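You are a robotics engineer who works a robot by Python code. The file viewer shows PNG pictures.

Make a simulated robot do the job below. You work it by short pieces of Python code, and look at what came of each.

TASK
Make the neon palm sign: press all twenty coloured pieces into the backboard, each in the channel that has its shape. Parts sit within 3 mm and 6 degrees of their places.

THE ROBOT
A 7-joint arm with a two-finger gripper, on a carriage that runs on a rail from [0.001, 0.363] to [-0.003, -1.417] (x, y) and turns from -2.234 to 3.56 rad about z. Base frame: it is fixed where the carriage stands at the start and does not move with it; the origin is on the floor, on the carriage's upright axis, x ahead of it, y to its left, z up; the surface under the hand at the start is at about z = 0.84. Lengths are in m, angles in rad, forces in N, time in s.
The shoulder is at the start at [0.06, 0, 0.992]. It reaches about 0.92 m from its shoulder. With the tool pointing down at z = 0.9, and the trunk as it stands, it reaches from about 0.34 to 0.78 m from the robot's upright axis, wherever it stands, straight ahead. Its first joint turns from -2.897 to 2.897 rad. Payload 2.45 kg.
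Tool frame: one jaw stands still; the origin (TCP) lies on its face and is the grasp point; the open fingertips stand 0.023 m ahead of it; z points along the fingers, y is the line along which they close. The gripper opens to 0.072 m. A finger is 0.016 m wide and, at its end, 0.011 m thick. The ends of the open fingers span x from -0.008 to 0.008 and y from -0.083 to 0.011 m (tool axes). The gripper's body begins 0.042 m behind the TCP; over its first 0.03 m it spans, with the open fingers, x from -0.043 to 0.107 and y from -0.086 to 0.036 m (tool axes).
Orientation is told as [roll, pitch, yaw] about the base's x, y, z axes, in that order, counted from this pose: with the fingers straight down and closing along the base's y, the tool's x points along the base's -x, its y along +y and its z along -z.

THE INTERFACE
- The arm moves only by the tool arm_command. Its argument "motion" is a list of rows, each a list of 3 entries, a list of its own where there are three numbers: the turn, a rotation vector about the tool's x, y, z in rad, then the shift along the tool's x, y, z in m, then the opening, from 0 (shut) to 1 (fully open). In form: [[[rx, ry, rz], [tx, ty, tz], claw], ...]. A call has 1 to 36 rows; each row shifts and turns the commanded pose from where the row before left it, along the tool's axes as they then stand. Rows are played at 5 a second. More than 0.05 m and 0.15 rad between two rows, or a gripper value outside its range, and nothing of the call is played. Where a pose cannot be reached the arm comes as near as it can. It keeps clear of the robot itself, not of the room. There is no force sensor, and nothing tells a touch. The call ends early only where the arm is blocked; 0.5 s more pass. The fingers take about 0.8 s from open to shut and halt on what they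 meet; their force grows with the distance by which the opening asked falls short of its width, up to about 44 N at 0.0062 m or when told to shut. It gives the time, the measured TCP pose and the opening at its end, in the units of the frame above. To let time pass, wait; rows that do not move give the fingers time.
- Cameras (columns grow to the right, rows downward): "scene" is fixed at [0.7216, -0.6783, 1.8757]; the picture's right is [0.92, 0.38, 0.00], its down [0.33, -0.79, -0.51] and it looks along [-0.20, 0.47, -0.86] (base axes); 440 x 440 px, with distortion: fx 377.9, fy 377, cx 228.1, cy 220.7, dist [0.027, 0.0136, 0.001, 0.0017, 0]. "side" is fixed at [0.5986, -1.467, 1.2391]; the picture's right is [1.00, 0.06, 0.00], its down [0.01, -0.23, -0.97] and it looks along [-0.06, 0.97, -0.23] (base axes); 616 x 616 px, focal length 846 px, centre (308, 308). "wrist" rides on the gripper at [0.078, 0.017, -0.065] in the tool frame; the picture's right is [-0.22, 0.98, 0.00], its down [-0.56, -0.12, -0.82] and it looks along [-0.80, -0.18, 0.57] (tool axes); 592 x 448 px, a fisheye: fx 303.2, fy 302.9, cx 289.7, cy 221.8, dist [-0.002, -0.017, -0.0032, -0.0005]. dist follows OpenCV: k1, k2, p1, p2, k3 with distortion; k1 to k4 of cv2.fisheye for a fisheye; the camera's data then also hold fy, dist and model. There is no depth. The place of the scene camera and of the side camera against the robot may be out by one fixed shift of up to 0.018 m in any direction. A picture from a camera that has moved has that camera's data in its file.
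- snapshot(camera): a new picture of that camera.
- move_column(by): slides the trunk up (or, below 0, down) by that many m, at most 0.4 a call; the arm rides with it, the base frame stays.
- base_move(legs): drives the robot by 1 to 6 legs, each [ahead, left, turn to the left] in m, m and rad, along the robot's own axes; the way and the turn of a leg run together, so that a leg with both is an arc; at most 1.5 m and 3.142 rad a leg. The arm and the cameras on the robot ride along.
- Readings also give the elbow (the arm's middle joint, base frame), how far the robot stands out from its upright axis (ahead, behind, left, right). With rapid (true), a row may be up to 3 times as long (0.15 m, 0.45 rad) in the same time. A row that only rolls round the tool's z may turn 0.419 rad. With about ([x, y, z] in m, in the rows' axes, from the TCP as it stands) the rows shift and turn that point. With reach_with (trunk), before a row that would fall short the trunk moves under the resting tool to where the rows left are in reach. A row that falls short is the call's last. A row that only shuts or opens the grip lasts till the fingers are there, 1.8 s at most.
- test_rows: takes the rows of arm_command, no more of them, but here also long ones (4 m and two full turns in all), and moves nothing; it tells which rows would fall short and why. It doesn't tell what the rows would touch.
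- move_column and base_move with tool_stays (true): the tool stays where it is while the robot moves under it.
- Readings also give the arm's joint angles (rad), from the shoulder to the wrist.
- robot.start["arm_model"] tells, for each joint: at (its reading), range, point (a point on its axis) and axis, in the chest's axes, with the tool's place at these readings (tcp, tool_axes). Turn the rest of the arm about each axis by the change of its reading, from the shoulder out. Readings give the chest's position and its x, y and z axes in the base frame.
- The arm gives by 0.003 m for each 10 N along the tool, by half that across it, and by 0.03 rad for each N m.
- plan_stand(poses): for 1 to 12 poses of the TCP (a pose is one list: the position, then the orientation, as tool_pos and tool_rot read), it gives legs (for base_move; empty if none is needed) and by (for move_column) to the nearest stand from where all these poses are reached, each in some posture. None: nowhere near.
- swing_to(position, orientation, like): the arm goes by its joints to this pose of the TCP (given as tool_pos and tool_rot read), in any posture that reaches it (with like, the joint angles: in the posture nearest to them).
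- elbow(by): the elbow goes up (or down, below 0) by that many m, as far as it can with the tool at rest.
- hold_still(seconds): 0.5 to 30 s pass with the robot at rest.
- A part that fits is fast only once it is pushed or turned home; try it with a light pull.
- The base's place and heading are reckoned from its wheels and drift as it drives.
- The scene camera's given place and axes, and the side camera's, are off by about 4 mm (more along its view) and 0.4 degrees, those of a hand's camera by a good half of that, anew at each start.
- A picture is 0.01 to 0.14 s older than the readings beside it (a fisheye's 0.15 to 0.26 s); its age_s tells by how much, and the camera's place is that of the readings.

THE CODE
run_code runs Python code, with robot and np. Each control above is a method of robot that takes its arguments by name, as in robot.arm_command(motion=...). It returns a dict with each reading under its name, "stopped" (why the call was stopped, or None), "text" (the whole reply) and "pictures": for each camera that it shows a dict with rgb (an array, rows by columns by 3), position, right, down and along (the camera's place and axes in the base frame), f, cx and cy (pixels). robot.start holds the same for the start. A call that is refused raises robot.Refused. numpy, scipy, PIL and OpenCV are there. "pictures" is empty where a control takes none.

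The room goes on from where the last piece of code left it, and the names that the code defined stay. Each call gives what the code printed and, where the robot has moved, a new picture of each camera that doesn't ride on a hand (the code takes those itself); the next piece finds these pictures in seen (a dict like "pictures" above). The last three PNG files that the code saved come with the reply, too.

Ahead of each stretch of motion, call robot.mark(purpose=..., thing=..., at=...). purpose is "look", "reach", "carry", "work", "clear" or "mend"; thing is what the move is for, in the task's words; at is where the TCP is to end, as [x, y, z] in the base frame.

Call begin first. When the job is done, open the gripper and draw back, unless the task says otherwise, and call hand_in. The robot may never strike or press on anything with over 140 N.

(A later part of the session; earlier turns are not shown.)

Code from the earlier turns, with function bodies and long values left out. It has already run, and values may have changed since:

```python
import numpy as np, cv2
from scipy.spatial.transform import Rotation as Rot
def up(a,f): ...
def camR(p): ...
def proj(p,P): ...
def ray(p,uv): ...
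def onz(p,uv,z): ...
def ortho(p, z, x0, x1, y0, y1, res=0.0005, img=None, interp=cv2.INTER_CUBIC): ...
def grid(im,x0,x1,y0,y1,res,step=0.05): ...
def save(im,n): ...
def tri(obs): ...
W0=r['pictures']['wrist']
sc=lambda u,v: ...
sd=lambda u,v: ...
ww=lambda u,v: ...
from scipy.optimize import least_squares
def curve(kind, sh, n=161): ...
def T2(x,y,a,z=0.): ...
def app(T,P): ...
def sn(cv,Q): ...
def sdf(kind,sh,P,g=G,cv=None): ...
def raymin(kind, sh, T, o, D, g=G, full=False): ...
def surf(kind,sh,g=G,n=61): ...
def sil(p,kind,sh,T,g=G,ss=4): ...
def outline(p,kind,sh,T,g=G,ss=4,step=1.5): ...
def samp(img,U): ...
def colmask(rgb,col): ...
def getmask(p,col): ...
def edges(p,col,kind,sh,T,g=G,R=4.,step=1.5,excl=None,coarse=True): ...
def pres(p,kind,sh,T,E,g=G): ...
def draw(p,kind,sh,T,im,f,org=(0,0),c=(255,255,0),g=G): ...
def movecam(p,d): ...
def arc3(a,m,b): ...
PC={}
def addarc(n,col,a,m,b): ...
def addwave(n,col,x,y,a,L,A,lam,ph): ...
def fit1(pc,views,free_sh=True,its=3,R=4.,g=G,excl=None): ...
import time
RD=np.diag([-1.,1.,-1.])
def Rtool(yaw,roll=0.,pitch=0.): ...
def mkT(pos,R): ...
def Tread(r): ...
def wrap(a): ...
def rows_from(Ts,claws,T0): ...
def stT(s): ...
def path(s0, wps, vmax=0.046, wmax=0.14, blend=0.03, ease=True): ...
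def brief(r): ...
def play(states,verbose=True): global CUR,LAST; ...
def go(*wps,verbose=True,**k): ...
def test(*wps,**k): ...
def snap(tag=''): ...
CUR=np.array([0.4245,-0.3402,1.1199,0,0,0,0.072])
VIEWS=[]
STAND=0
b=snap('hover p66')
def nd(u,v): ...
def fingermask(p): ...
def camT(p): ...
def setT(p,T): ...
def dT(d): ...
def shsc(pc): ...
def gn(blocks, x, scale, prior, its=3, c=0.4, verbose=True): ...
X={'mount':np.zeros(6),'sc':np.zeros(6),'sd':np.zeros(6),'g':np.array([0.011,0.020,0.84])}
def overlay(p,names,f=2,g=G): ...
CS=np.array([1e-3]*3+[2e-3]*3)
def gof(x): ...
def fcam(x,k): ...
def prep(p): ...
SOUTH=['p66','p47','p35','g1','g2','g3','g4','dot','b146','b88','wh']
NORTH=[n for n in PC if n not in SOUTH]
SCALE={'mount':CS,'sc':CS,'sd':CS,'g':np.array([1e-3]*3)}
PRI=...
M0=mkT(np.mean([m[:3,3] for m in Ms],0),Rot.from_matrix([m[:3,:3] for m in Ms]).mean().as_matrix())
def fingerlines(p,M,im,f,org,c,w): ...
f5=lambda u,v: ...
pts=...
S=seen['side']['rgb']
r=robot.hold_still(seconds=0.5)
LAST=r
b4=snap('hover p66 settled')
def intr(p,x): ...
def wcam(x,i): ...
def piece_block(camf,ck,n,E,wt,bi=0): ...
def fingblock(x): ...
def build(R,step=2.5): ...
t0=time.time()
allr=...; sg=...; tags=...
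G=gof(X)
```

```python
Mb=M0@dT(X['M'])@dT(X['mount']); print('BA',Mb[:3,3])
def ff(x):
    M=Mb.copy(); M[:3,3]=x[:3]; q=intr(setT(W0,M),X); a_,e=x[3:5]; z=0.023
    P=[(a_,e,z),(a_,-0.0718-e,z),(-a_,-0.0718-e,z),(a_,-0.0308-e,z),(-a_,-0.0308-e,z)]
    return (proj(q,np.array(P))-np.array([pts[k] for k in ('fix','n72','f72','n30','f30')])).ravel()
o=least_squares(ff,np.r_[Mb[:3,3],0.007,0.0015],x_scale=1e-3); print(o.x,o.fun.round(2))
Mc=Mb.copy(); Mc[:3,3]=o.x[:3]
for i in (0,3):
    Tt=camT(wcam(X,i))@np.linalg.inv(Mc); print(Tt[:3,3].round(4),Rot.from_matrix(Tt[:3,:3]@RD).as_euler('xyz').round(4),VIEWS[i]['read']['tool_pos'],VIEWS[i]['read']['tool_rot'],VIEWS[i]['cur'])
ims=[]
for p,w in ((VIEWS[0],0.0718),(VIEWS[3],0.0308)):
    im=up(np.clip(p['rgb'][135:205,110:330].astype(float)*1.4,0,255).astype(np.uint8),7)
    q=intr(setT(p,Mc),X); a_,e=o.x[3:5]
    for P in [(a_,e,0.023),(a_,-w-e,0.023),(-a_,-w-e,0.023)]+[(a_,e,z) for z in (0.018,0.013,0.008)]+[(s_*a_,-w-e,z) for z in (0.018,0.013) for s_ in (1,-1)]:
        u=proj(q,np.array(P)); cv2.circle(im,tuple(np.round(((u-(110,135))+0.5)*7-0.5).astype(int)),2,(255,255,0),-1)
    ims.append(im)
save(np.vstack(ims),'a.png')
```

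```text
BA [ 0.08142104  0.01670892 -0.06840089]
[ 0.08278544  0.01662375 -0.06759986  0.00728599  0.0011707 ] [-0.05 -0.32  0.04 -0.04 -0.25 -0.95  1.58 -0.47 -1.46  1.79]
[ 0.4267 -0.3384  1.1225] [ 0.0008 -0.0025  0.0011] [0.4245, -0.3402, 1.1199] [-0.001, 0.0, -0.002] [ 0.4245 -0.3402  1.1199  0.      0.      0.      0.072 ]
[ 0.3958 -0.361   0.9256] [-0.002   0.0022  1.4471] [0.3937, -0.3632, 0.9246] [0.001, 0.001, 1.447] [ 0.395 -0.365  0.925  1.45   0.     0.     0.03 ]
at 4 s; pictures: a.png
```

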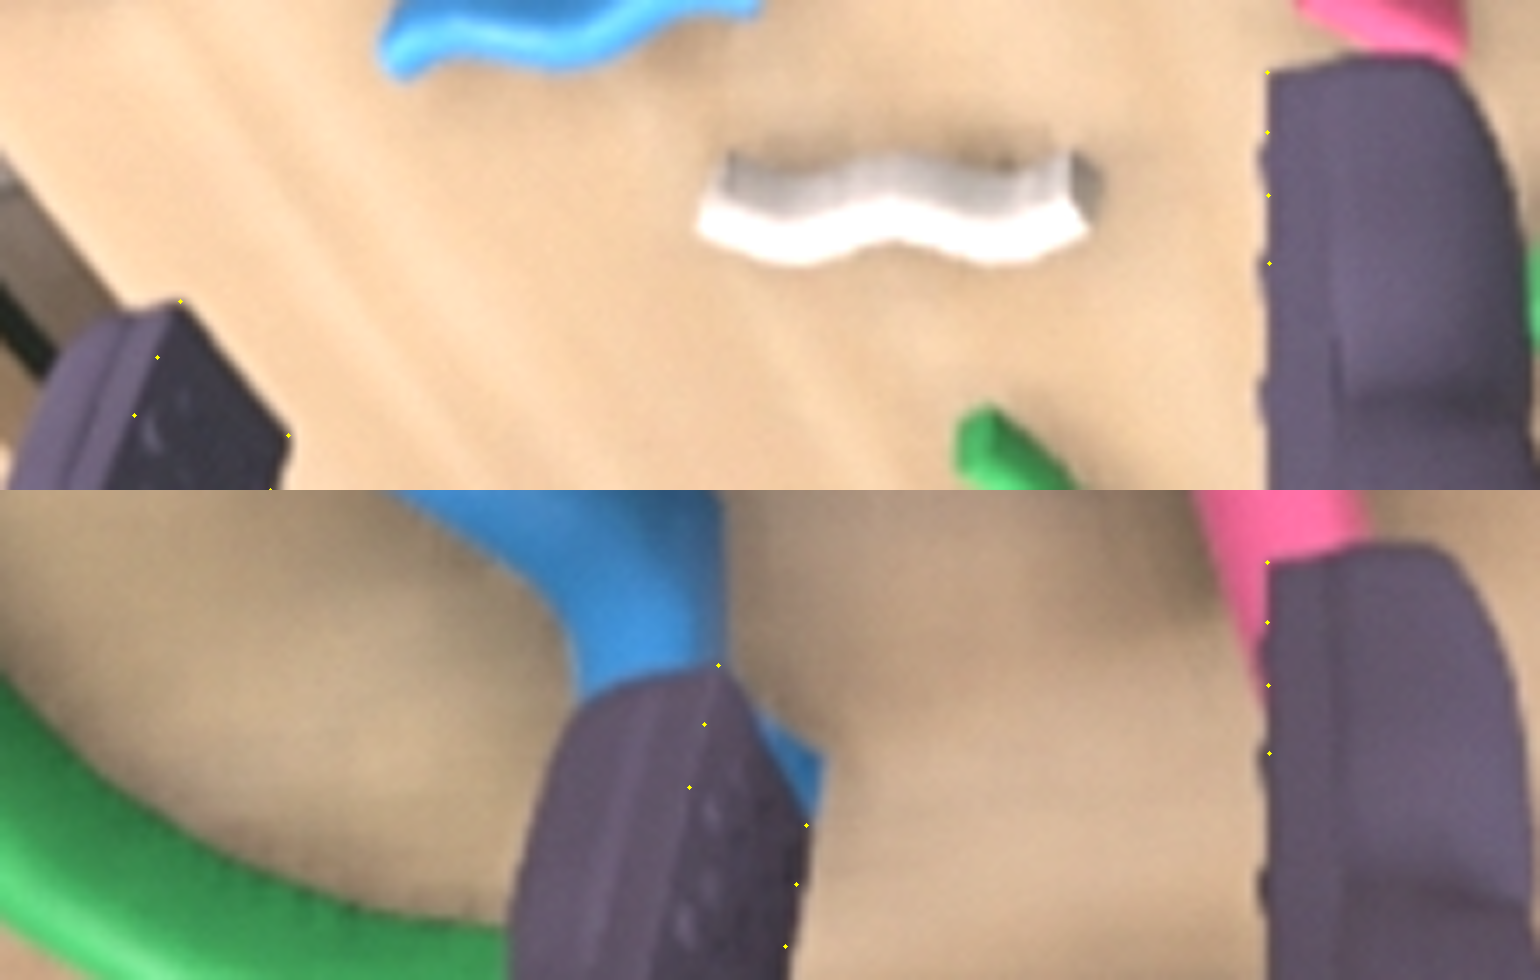

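```python
g2=lambda a:(255*(a/255.)**0.7).astype(np.uint8)
save(up(g2(b4['rgb'][205:305,65:295]),7),'a.png')
save(up(g2(VIEWS[1]['rgb'][100:225,325:500]),8),'b.png')
p0,p1,p3=wcam(X,0),wcam(X,1),wcam(X,3)
bb=(0.39,0.62,-0.27,-0.03)
save(np.hstack([ortho(p,0.855,*bb,res=0.0004) for p in (p0,p1,p3)]),'c.png')
```

```text
at 4 s; pictures: a.png, b.png, c.png
```

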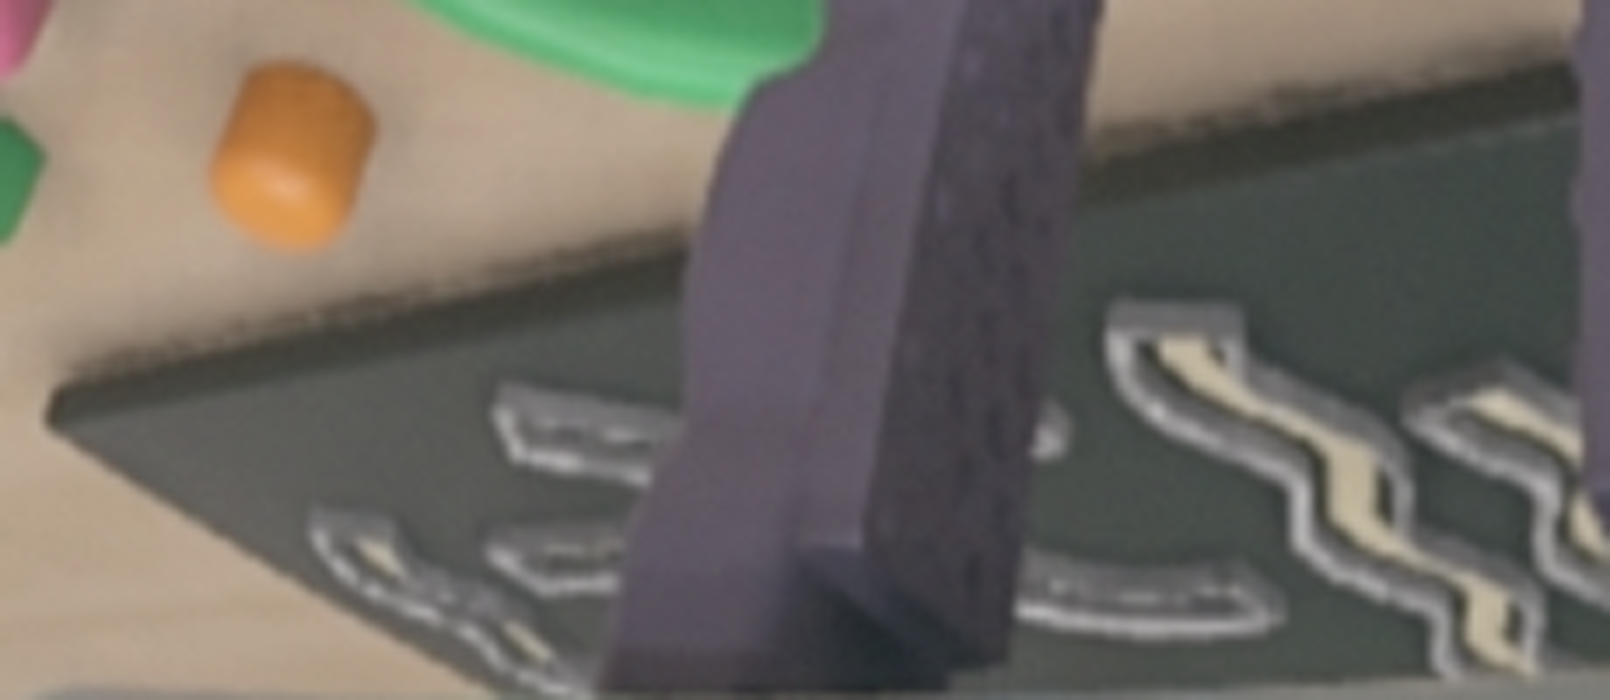

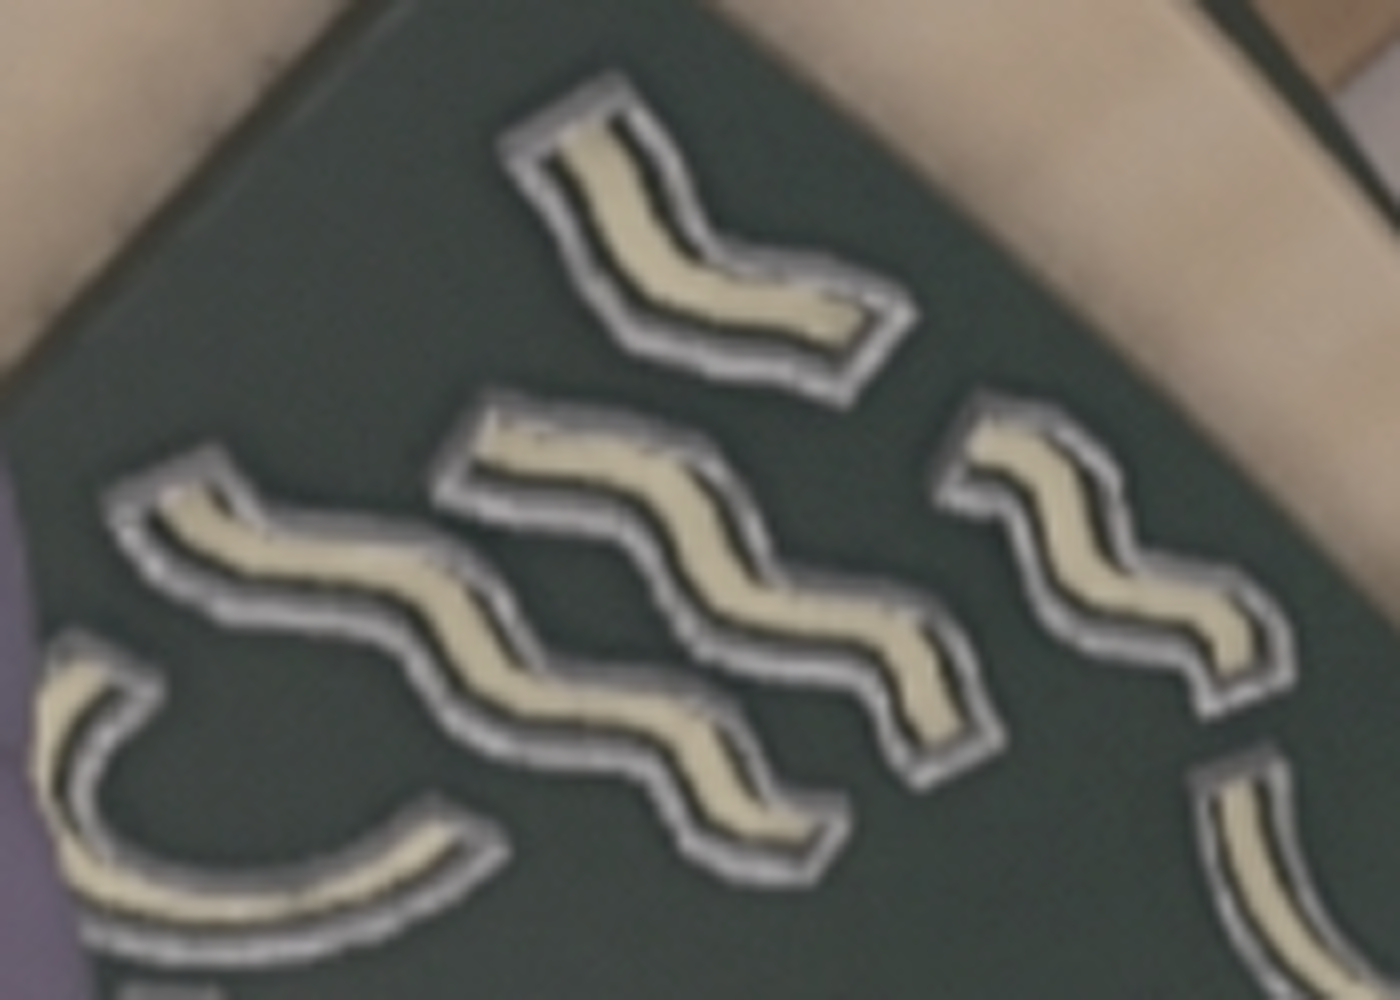

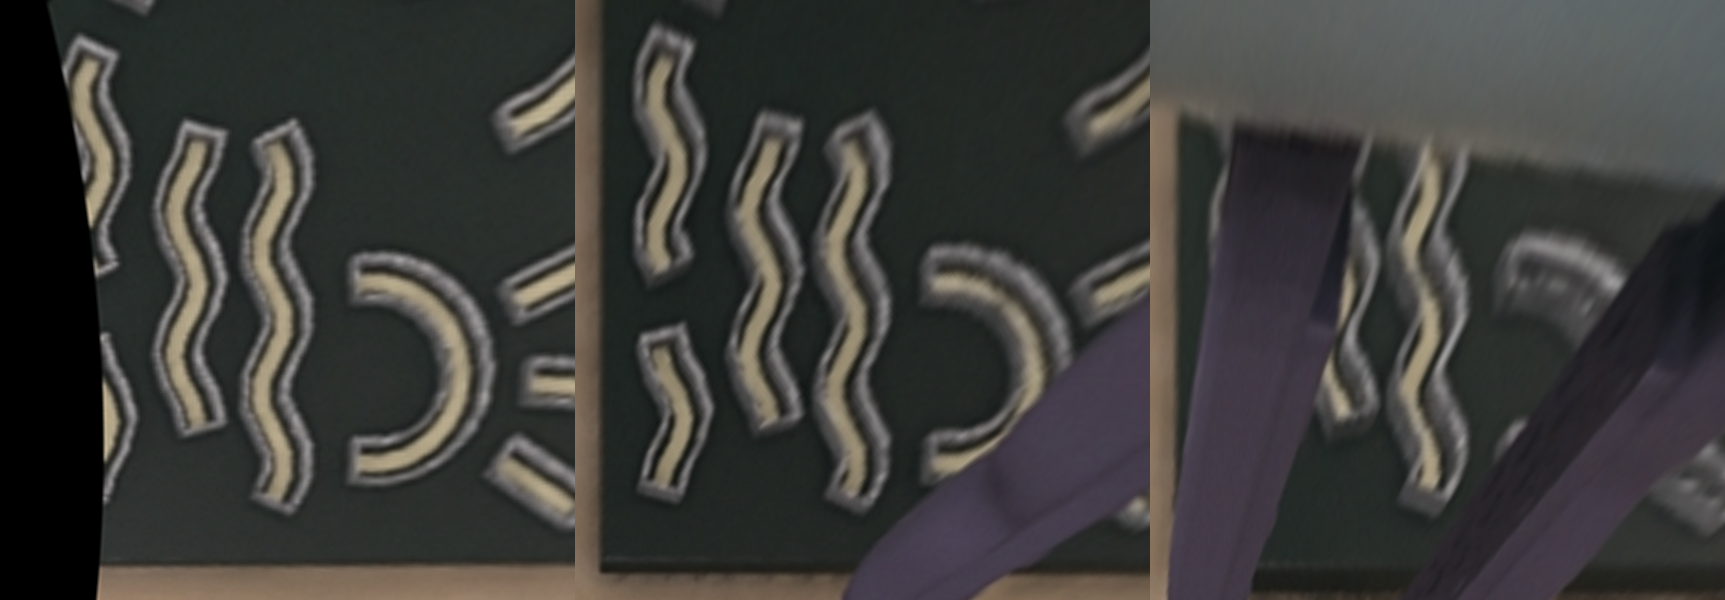

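```python
pts['f30']=np.array([225.4,181.7]); pts['n30']=np.array([211.5,159.6])
o=least_squares(ff,np.r_[Mb[:3,3],0.007,0.0015],x_scale=1e-3); print(o.x,o.fun.round(2)); Mc[:3,3]=o.x[:3]
def tstate(T):
    e=Rot.from_matrix(T[:3,:3]@RD).as_euler('xyz'); return np.r_[T[:3,3],e[2],e[0],e[1]]
def snap(tag=''):
    p=robot.snapshot(camera='wrist')['pictures']['wrist']
    p['cur']=CUR.copy(); p['read']={k:v for k,v in LAST.items() if k!='pictures'}; p['tag']=tag; p['stand']=STAND; p['excl']=fingermask(p); VIEWS.append(p); return p
def go(*wps,still=0,verbose=True,**k):
    S=path(CUR,wps,**k)
    if still: S=np.vstack([S]+[S[-1:]]*still)
    return play(S,verbose)
tm=tstate(camT(wcam(X,3))@np.linalg.inv(Mc)); off=tm[:3]-CUR[:3]; print(off)
psi=X['p_p66'][2]+np.pi; yt=np.array([-np.sin(psi),np.cos(psi)])
xy=X['p_p66'][:2]+yt*(0.006+0.002)-off[:2]; zg=G['zt']+0.007+0.023-off[2]
print(xy,zg,psi)
robot.mark(purpose='reach',thing='long pink ray piece',at=[*xy,zg])
go([*xy,zg+0.025,psi,0,0,0.024],[*xy,zg,psi,0,0,0.024],still=2,vmax=0.025)
p=snap('at p66 open'); save(up(p['rgb'],2),'a.png')
```

```text
[ 0.08282675  0.01660716 -0.06752746  0.00736613  0.00116459] [-0.05 -0.28 -0.01  0.01 -0.13 -0.69  0.66 -0.03 -0.54  0.98]
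[0.00080939 0.00402341 0.00063592]
[ 0.39496689 -0.34719641] 0.8686744175355396 1.449028622521193
t 6.0 pos [0.3924, -0.3445, 0.8691] rot [0.002, 0.001, 1.444] w 0.0237 q [1.011, 0.642, 0.283, 1.93, -0.482, 0.71, -2.164] stop None | off mm [-2.6  2.7  0.4]
at 6 s; pictures: scene, side, a.png
```

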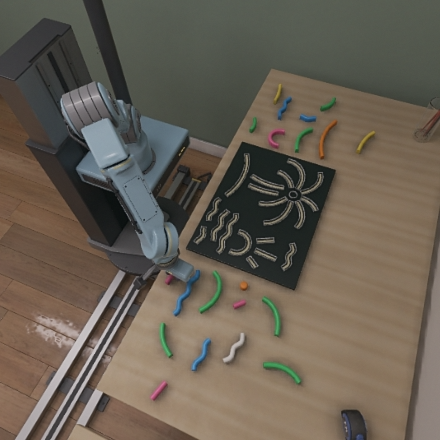

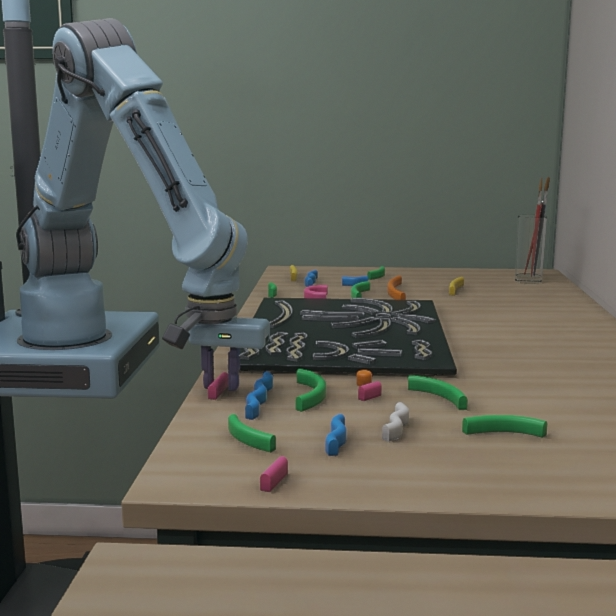

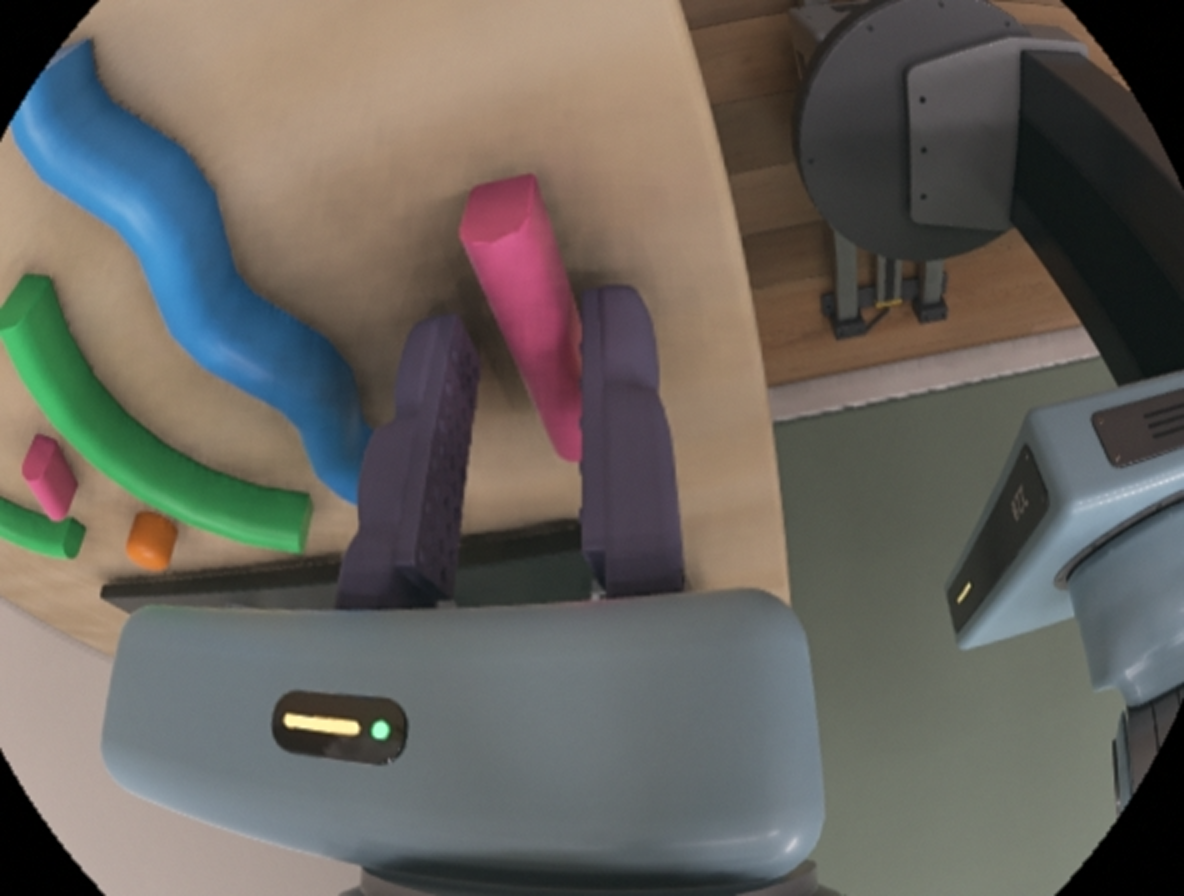

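```python
prep(p); X['v4']=X['v3'].copy(); SCALE['v4']=CS
for i in (0,3,4): PRI['v%d'%i]=(np.zeros(6),np.array([0.0007]*3+[0.0015]*3))
WV=[0,1,3,4]
def build(R,step=2.5):
    B=[]; tags=[]; g=gof(X)
    cams=[(lambda x,i=i:wcam(x,i),['mount','intr','v%d'%i],SOUTH+(NORTH if i==1 else []),'v%d'%i,3.,0) for i in WV]+[(lambda x:fcam(x,'sc'),['sc'],list(PC),'sc',1.,1),(lambda x:fcam(x,'sd'),['sd'],SOUTH+['y1','y2'],'sd',2.,2)]
    for cf,ck,names,tg,wt,bi in cams:
        p=cf(X)
        for n in names:
            pc=PC[n]; E=edges(p,pc['col'],pc['kind'],X['s_'+n],T2(*X['p_'+n],g['zt']),g,R=R if n!='wh' else min(R,3),step=step if tg!='sc' and n in SOUTH else 1.,excl=p.get('excl'))
            if len(E)>6: B.append(piece_block(cf,ck,n,E,wt,bi)); tags.append((tg,n))
    return B,tags
PRI['fing']=(np.array([0.0074,0.0012,0.023]),np.array([0.001,0.002,0.0005]))
for R,c in ((6,1.),(3,0.4)):
    B,tags=build(R); B.append((['M','mount','intr','fing'],fingblock,6.)); tags.append('fing'); sg,allr=gn(B,X,SCALE,PRI,its=2,c=c)
for k in ('mount','M','fing','g','v0','v1','v3','v4'): print(k,(X[k]*1000).round(2),(sg[k]*1000).round(2))
print(X['intr'],X['bias'],allr[-1].round(2))
print([(t,len(r),round(float(np.sqrt(np.mean(r**2))),2)) for t,r in zip(tags,allr) if t[0] in('v3','v4')])
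G=gof(X); Mb=M0@dT(X['M'])@dT(X['mount']); o=least_squares(ff,np.r_[Mb[:3,3],0.007,0.0015],x_scale=1e-3); Mc=Mb.copy(); Mc[:3,3]=o.x[:3]; print(Mb[:3,3],o.x)
for i in (0,3,4):
    Tt=camT(wcam(X,i))@np.linalg.inv(Mc); print(tstate(Tt).round(4),VIEWS[i]['read']['tool_pos'],VIEWS[i]['read']['tool_rot'])
print('piece in tool',(np.linalg.inv(Tt)@T2(*X['p_p66'],G['zt'])).round(4))
for n in PC: PC[n]['pose']=X['p_'+n]; PC[n]['sh']=X['s_'+n]
save(overlay(wcam(X,4),PC,3,G)[:900,:1100],'a.png'); save(up(seen['side']['rgb'][330:410,180:280],10),'b.png')
```

```text
it 0 n 3800 med 0.167 step 1.395
it 1 n 3800 med 0.158 step 2.002
it 0 n 3814 med 0.159 step 1.069
it 1 n 3814 med 0.155 step 1.343
mount [-2.08  1.63 -5.63  2.66  7.26 -2.26] [0.32 0.33 0.41 0.89 0.99 0.91]
M [-0.49 -0.73 -0.29  0.56 -0.49  0.11] [0.31 0.33 0.37 0.98 0.97 0.97]
fing [ 7.02  0.89 22.32] [0.15 0.17 0.42]
g [ 11.92  20.11 839.22] [0.06 0.07 0.08]
v0 [ 2.07  1.25 -1.52 -1.39  1.64  0.73] [0.45 0.34 0.42 0.89 1.04 0.99]
v1 [-0.1   1.63 -0.16 -4.64 -1.48 -0.54] [0.35 0.34 0.4  0.89 1.03 0.93]
v3 [-0.8   0.56  0.55  1.08  0.99 -0.01] [0.33 0.33 0.39 0.9  0.97 0.93]
v4 [-0.03  0.56  1.19 -0.54 -0.48 -1.24] [0.33 0.33 0.39 0.89 0.97 0.91]
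[-0.14233627  0.3077579  -0.36403783] [-0.22684894 -0.40897183 -0.13526356] [-0.09 -0.27 -0.12 -0.03 -0.74 -1.32  1.01 -0.13 -0.57  0.21]
[(('v3', 'p66'), 74, 0.16), (('v3', 'p35'), 23, 0.12), (('v3', 'g1'), 123, 0.16), (('v3', 'g2'), 57, 0.15), (('v3', 'dot'), 30, 0.17), (('v3', 'b146'), 123, 0.2), (('v4', 'p66'), 81, 0.32), (('v4', 'p35'), 22, 0.28), (('v4', 'g1'), 145, 0.22), (('v4', 'g2'), 32, 0.36), (('v4', 'dot'), 25, 0.25), (('v4', 'b146'), 141, 0.27)]
[ 0.08170517  0.01654368 -0.06744074] [ 0.0825334   0.01687597 -0.06736535  0.00735249  0.00114382]
[ 4.2660e-01 -3.3760e-01  1.1228e+00  1.4000e-03  1.0000e-03 -3.4000e-03] [0.4245, -0.3402, 1.1199] [-0.001, 0.0, -0.002]
[ 3.9580e-01 -3.6110e-01  9.2560e-01  1.4481e+00 -4.0000e-04  2.3000e-03] [0.3937, -0.3632, 0.9246] [0.001, 0.001, 1.447]
[ 3.9540e-01 -3.4340e-01  8.6910e-01  1.4454e+00 -1.0000e-04  1.3000e-03] [0.3924, -0.3445, 0.8691] [0.002, 0.001, 1.444]
piece in tool [[ 1.00e+00 -5.00e-03  1.30e-03 -1.00e-04]
 [-5.00e-03 -1.00e+00 -1.00e-04 -8.30e-03]
 [ 1.30e-03  1.00e-04 -1.00e+00  2.98e-02]
 [ 0.00e+00  0.00e+00  0.00e+00  1.00e+00]]
at 6 s; pictures: a.png, b.png
```

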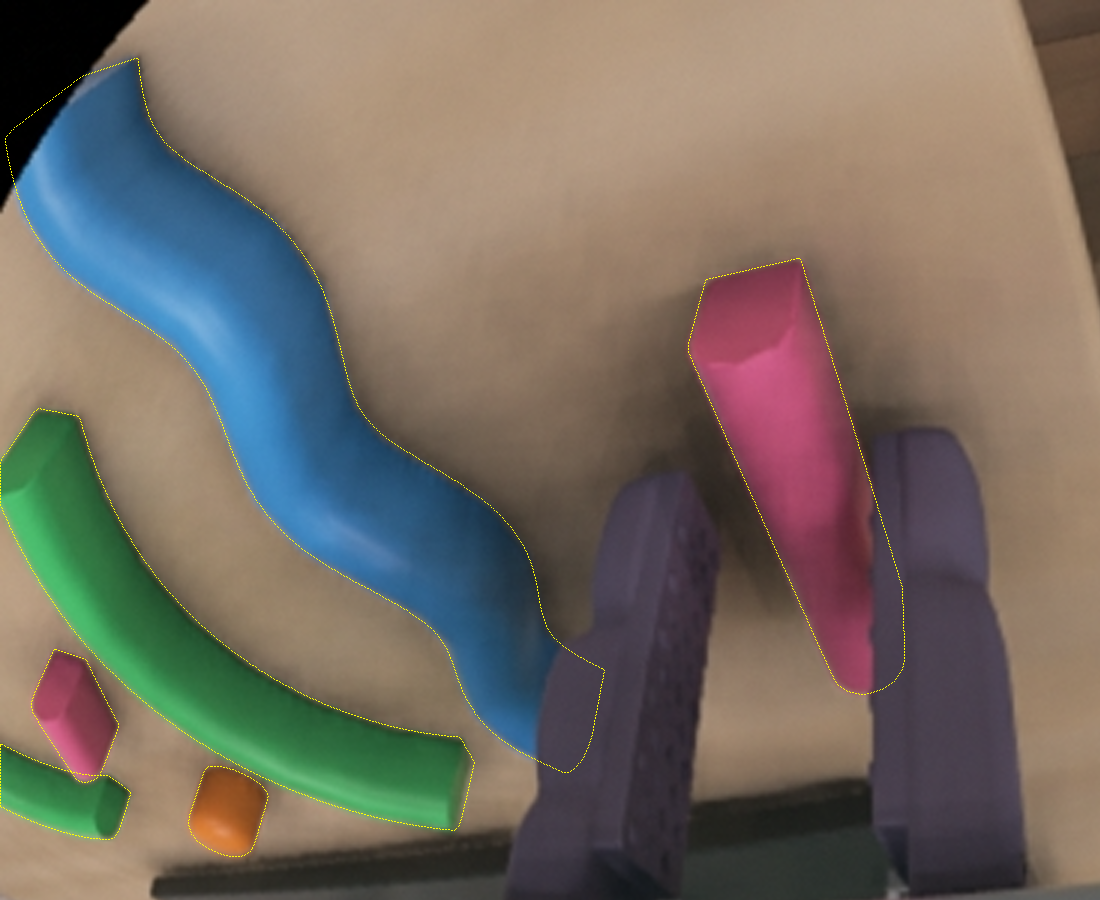

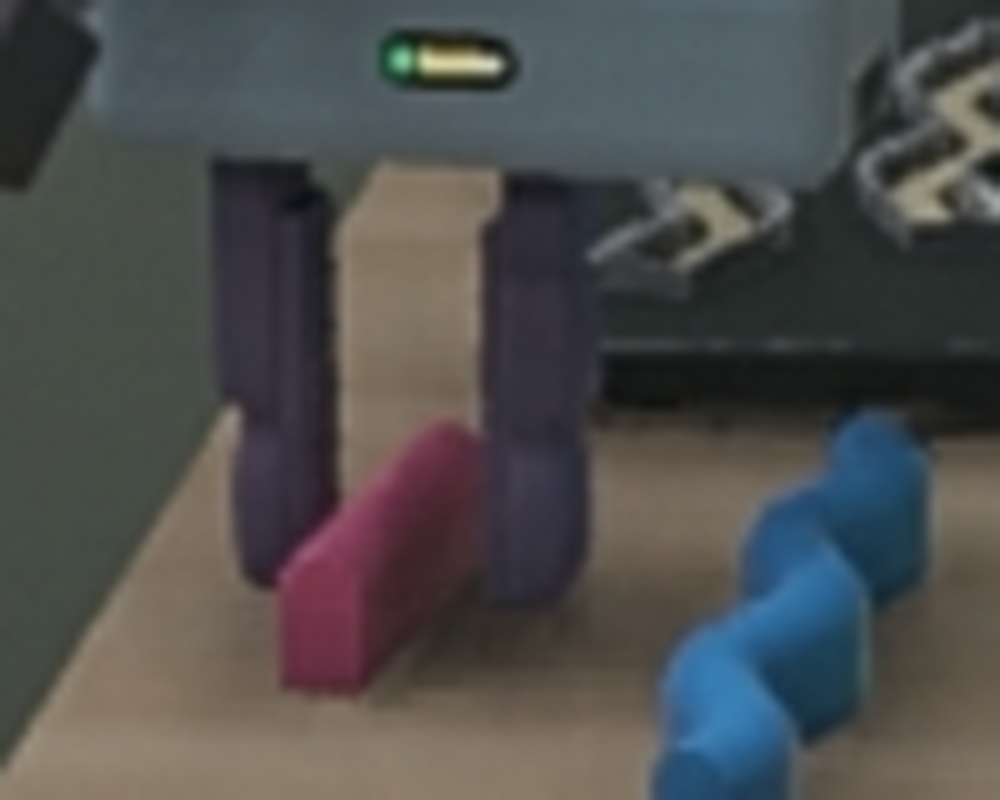

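```python
s1=CUR.copy(); s1[:2]-=yt*0.002; s1[6]=0.018; s2=s1.copy(); s2[6]=0
play([s1,s2])
p=snap('p66 gripped'); save(up(p['rgb'],2),'a.png')
```

```text
t 6.9 pos [0.3966, -0.3462, 0.8692] rot [0.002, 0.001, 1.444] w 0.0107 q [1.005, 0.646, 0.283, 1.92, -0.483, 0.716, -2.162] stop None | off mm [-0.4  1.2  0.5]
at 7 s; pictures: scene, side, a.png
```

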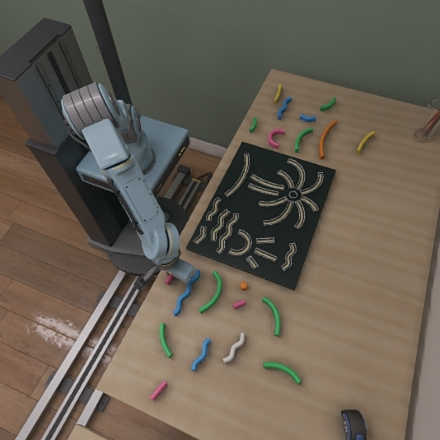

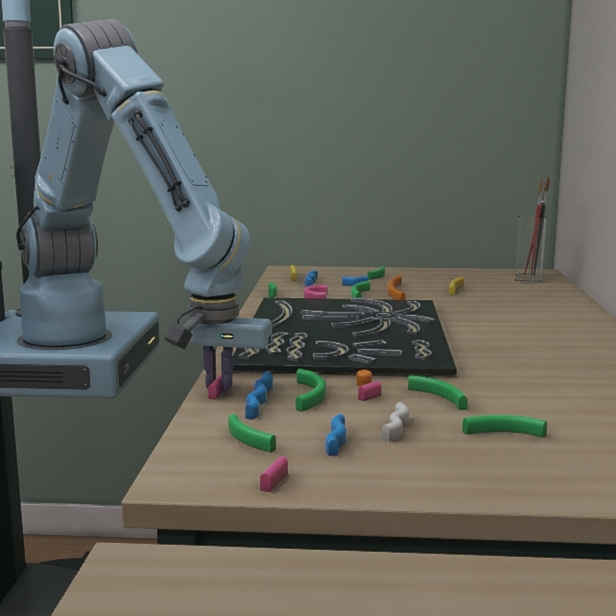

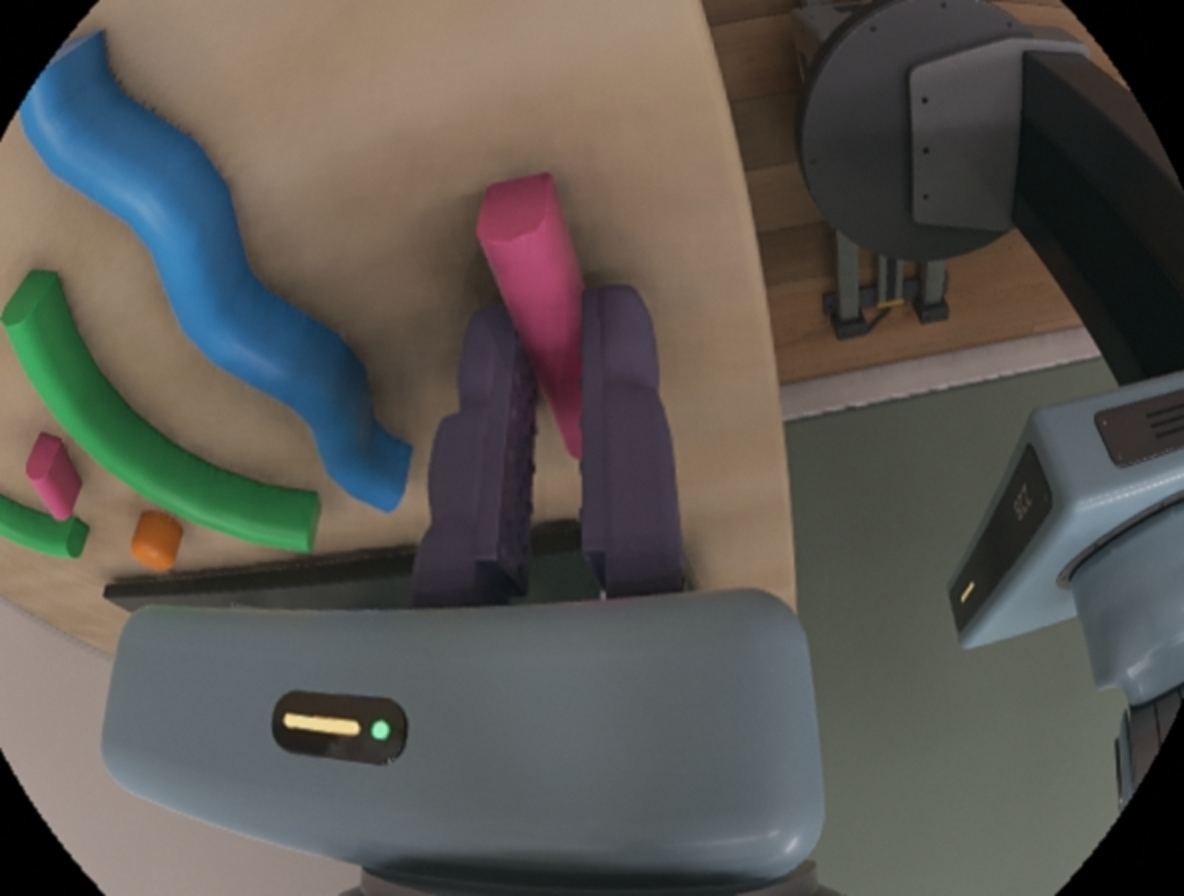

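```python
lib7 = r'''
from scipy.special import ndtr
# channel section: zb floor height, h wall height, ci inner half width, co outer half width, ws strip half width, ei/eo/es the same past the ends
def chfields(kind,sh,pose,o,D,cg):
    cv=None if kind=='dot' else curve(kind,sh,81); T=T2(*pose); out=[]
    for z in (cg[0]+cg[1],cg[0]):
        P=o+D*((z-o[2])/D[...,2])[...,None]; Q=(P[...,:2]-T[:2,3])@T[:2,:2]
        if kind=='dot': n=np.hypot(Q[...,0],Q[...,1])-sh[0]+0.006; e=np.full_like(n,-1.)
        else:
            s,n=sn(cv,Q); n=np.abs(n); e=np.abs(s)-cv[2][-1]
        out.append((n,e))
    return out
def chsetup(p,kind,sh,pose,cg,margin=2.5,occ=None,maxn=2500):
    h,w=p['rgb'].shape[:2]
    if kind=='dot':
        a=np.linspace(0,2*np.pi,40); ring=np.stack([np.cos(a),np.sin(a)],1)*(sh[0]-0.006+cg[3])
    else:
        c,th,s=curve(kind,sh,41); N=np.stack([-np.sin(th),np.cos(th)],1); Tn=np.stack([np.cos(th),np.sin(th)],1)
        c=c.copy(); c[0]-=Tn[0]*cg[6]; c[-1]+=Tn[-1]*cg[6]; ring=np.concatenate([c+N*cg[3],(c-N*cg[3])[::-1]])
    m=np.zeros((h,w),np.uint8)
    for z in (cg[0],cg[0]+cg[1]/2,cg[0]+cg[1]):
        uv=proj(p,app(T2(*pose,z),np.c_[ring,np.zeros(len(ring))]))
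        if np.abs(uv).max()>3000: return None
        cv2.fillPoly(m,[np.round(uv*16).astype(np.int32)],1,8,4)
    m=cv2.distanceTransform(1-m,cv2.DIST_L2,3)<=margin
    if p.get('excl') is not None: m&=~p['excl']
    if occ is not None: m&=~occ
    m[:2]=0; m[-2:]=0; m[:,:2]=0; m[:,-2:]=0
    v,u=np.nonzero(m)
    if len(u)<60: return None
    if len(u)>maxn:
        k=np.random.RandomState(0).choice(len(u),maxn,replace=False); u=u[k]; v=v[k]
    U=np.stack([u,v],1).astype(float)
    q=dict(p,position=np.zeros(3),right=[1,0,0],down=[0,1,0],along=[0,0,1]); Dc=ray(q,U); R=camR(p)
    F=[chfields(kind,sh,pose,p['position'],ray(q,U+d)@R,cg) for d in ((0,0),(0.2,0),(0,0.2))]
    gr=[[np.maximum(np.hypot(F[1][i][j]-F[0][i][j],F[2][i][j]-F[0][i][j])/0.2,2e-4) for j in (0,1)] for i in (0,1)]
    I=p['rgb'][v,u].astype(float); I=np.stack([I.mean(1),(I[:,0]+I[:,1])/2-I[:,2]],1)
    uu=(U-U.mean(0))/(U.std(0).max()+1e-9)
    return dict(U=U,Dc=Dc,gr=gr,I=I/ (np.percentile(I[:,0],95)-np.percentile(I[:,0],10)+20),uu=uu)
def chres(p,kind,sh,pose,cg,S,psf,full=False):
    (nt,et),(nb,eb)=chfields(kind,sh,pose,p['position'],S['Dc']@camR(p),cg); (gnt,get),(gnb,geb)=S['gr']
    zb,h,ci,co,ws,ei,eo,es=cg[:8]
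    it=np.minimum((ci-nt)/gnt,(ei-et)/get); ot=np.minimum((co-nt)/gnt,(eo-et)/get)
    ib=np.minimum((ci-nb)/gnb,(ei-eb)/geb); ob=np.minimum((co-nb)/gnb,(eo-eb)/geb); st=np.minimum((ws-nb)/gnb,(es-eb)/geb)
    f=lambda d:(1+psf[1])*ndtr(d/psf[0])-psf[1]*ndtr(d/(psf[0]*2.2))
    A=f(it); O=f(ot); fl=f(np.minimum(it,ib)); so=f(np.maximum(ot,ob)); sp=f(np.minimum(it,st))*(kind!='dot')
    W=np.stack([np.ones_like(A),O-A,A-fl,so-O,sp,fl-sp],1)
    W=np.c_[W,W[:,[0]]*S['uu'],W[:,[1]]*S['uu'],W[:,[4]]*S['uu']]
    C=np.linalg.solve(W.T@W+np.diag([1e-3,1e-3,.3,.3,1e-2,1,1,1,1,1,1,1]),W.T@S['I']); r=(W@C-S['I'])*10
    if full: return W@C,C
    return np.r_[r[:,0],r[:,1]*1.5]
def chdraw(p,kind,sh,pose,cg,im,f,org=(0,0),c=(255,255,0),hw=None,z=None):
    hw=(cg[2]+cg[3])/2 if hw is None else hw; z=cg[0]+cg[1] if z is None else z
    if kind=='dot':
        a=np.linspace(0,2*np.pi,60); ring=np.stack([np.cos(a),np.sin(a)],1)*(sh[0]-0.006+hw)
    else:
        cc,th,s=curve(kind,sh,61); N=np.stack([-np.sin(th),np.cos(th)],1); Tn=np.stack([np.cos(th),np.sin(th)],1); e=hw-0.006
        cc=cc.copy(); cc[0]-=Tn[0]*e; cc[-1]+=Tn[-1]*e; ring=np.concatenate([cc+N*hw,(cc-N*hw)[::-1]])
    uv=proj(p,app(T2(*pose,z),np.c_[ring,np.zeros(len(ring))]))
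    if np.abs(uv).max()<3000: cv2.polylines(im,[np.round((((uv-org)+0.5)*f-0.5)*16).astype(np.int32)],True,c,1,cv2.LINE_AA,4)
'''
open('lib7.py','w').write(lib7); exec(lib7)
bb=(0.39,0.76,-0.27,0.22)
save(grid(ortho(fcam(X,'sc'),0.853,*bb,res=0.00035),*bb,0.00035,0.02),'a.png')
save(grid(ortho(wcam(X,0),0.853,*bb,res=0.00035),*bb,0.00035,0.02),'b.png')
```

```text
at 7 s; pictures: a.png, b.png
```

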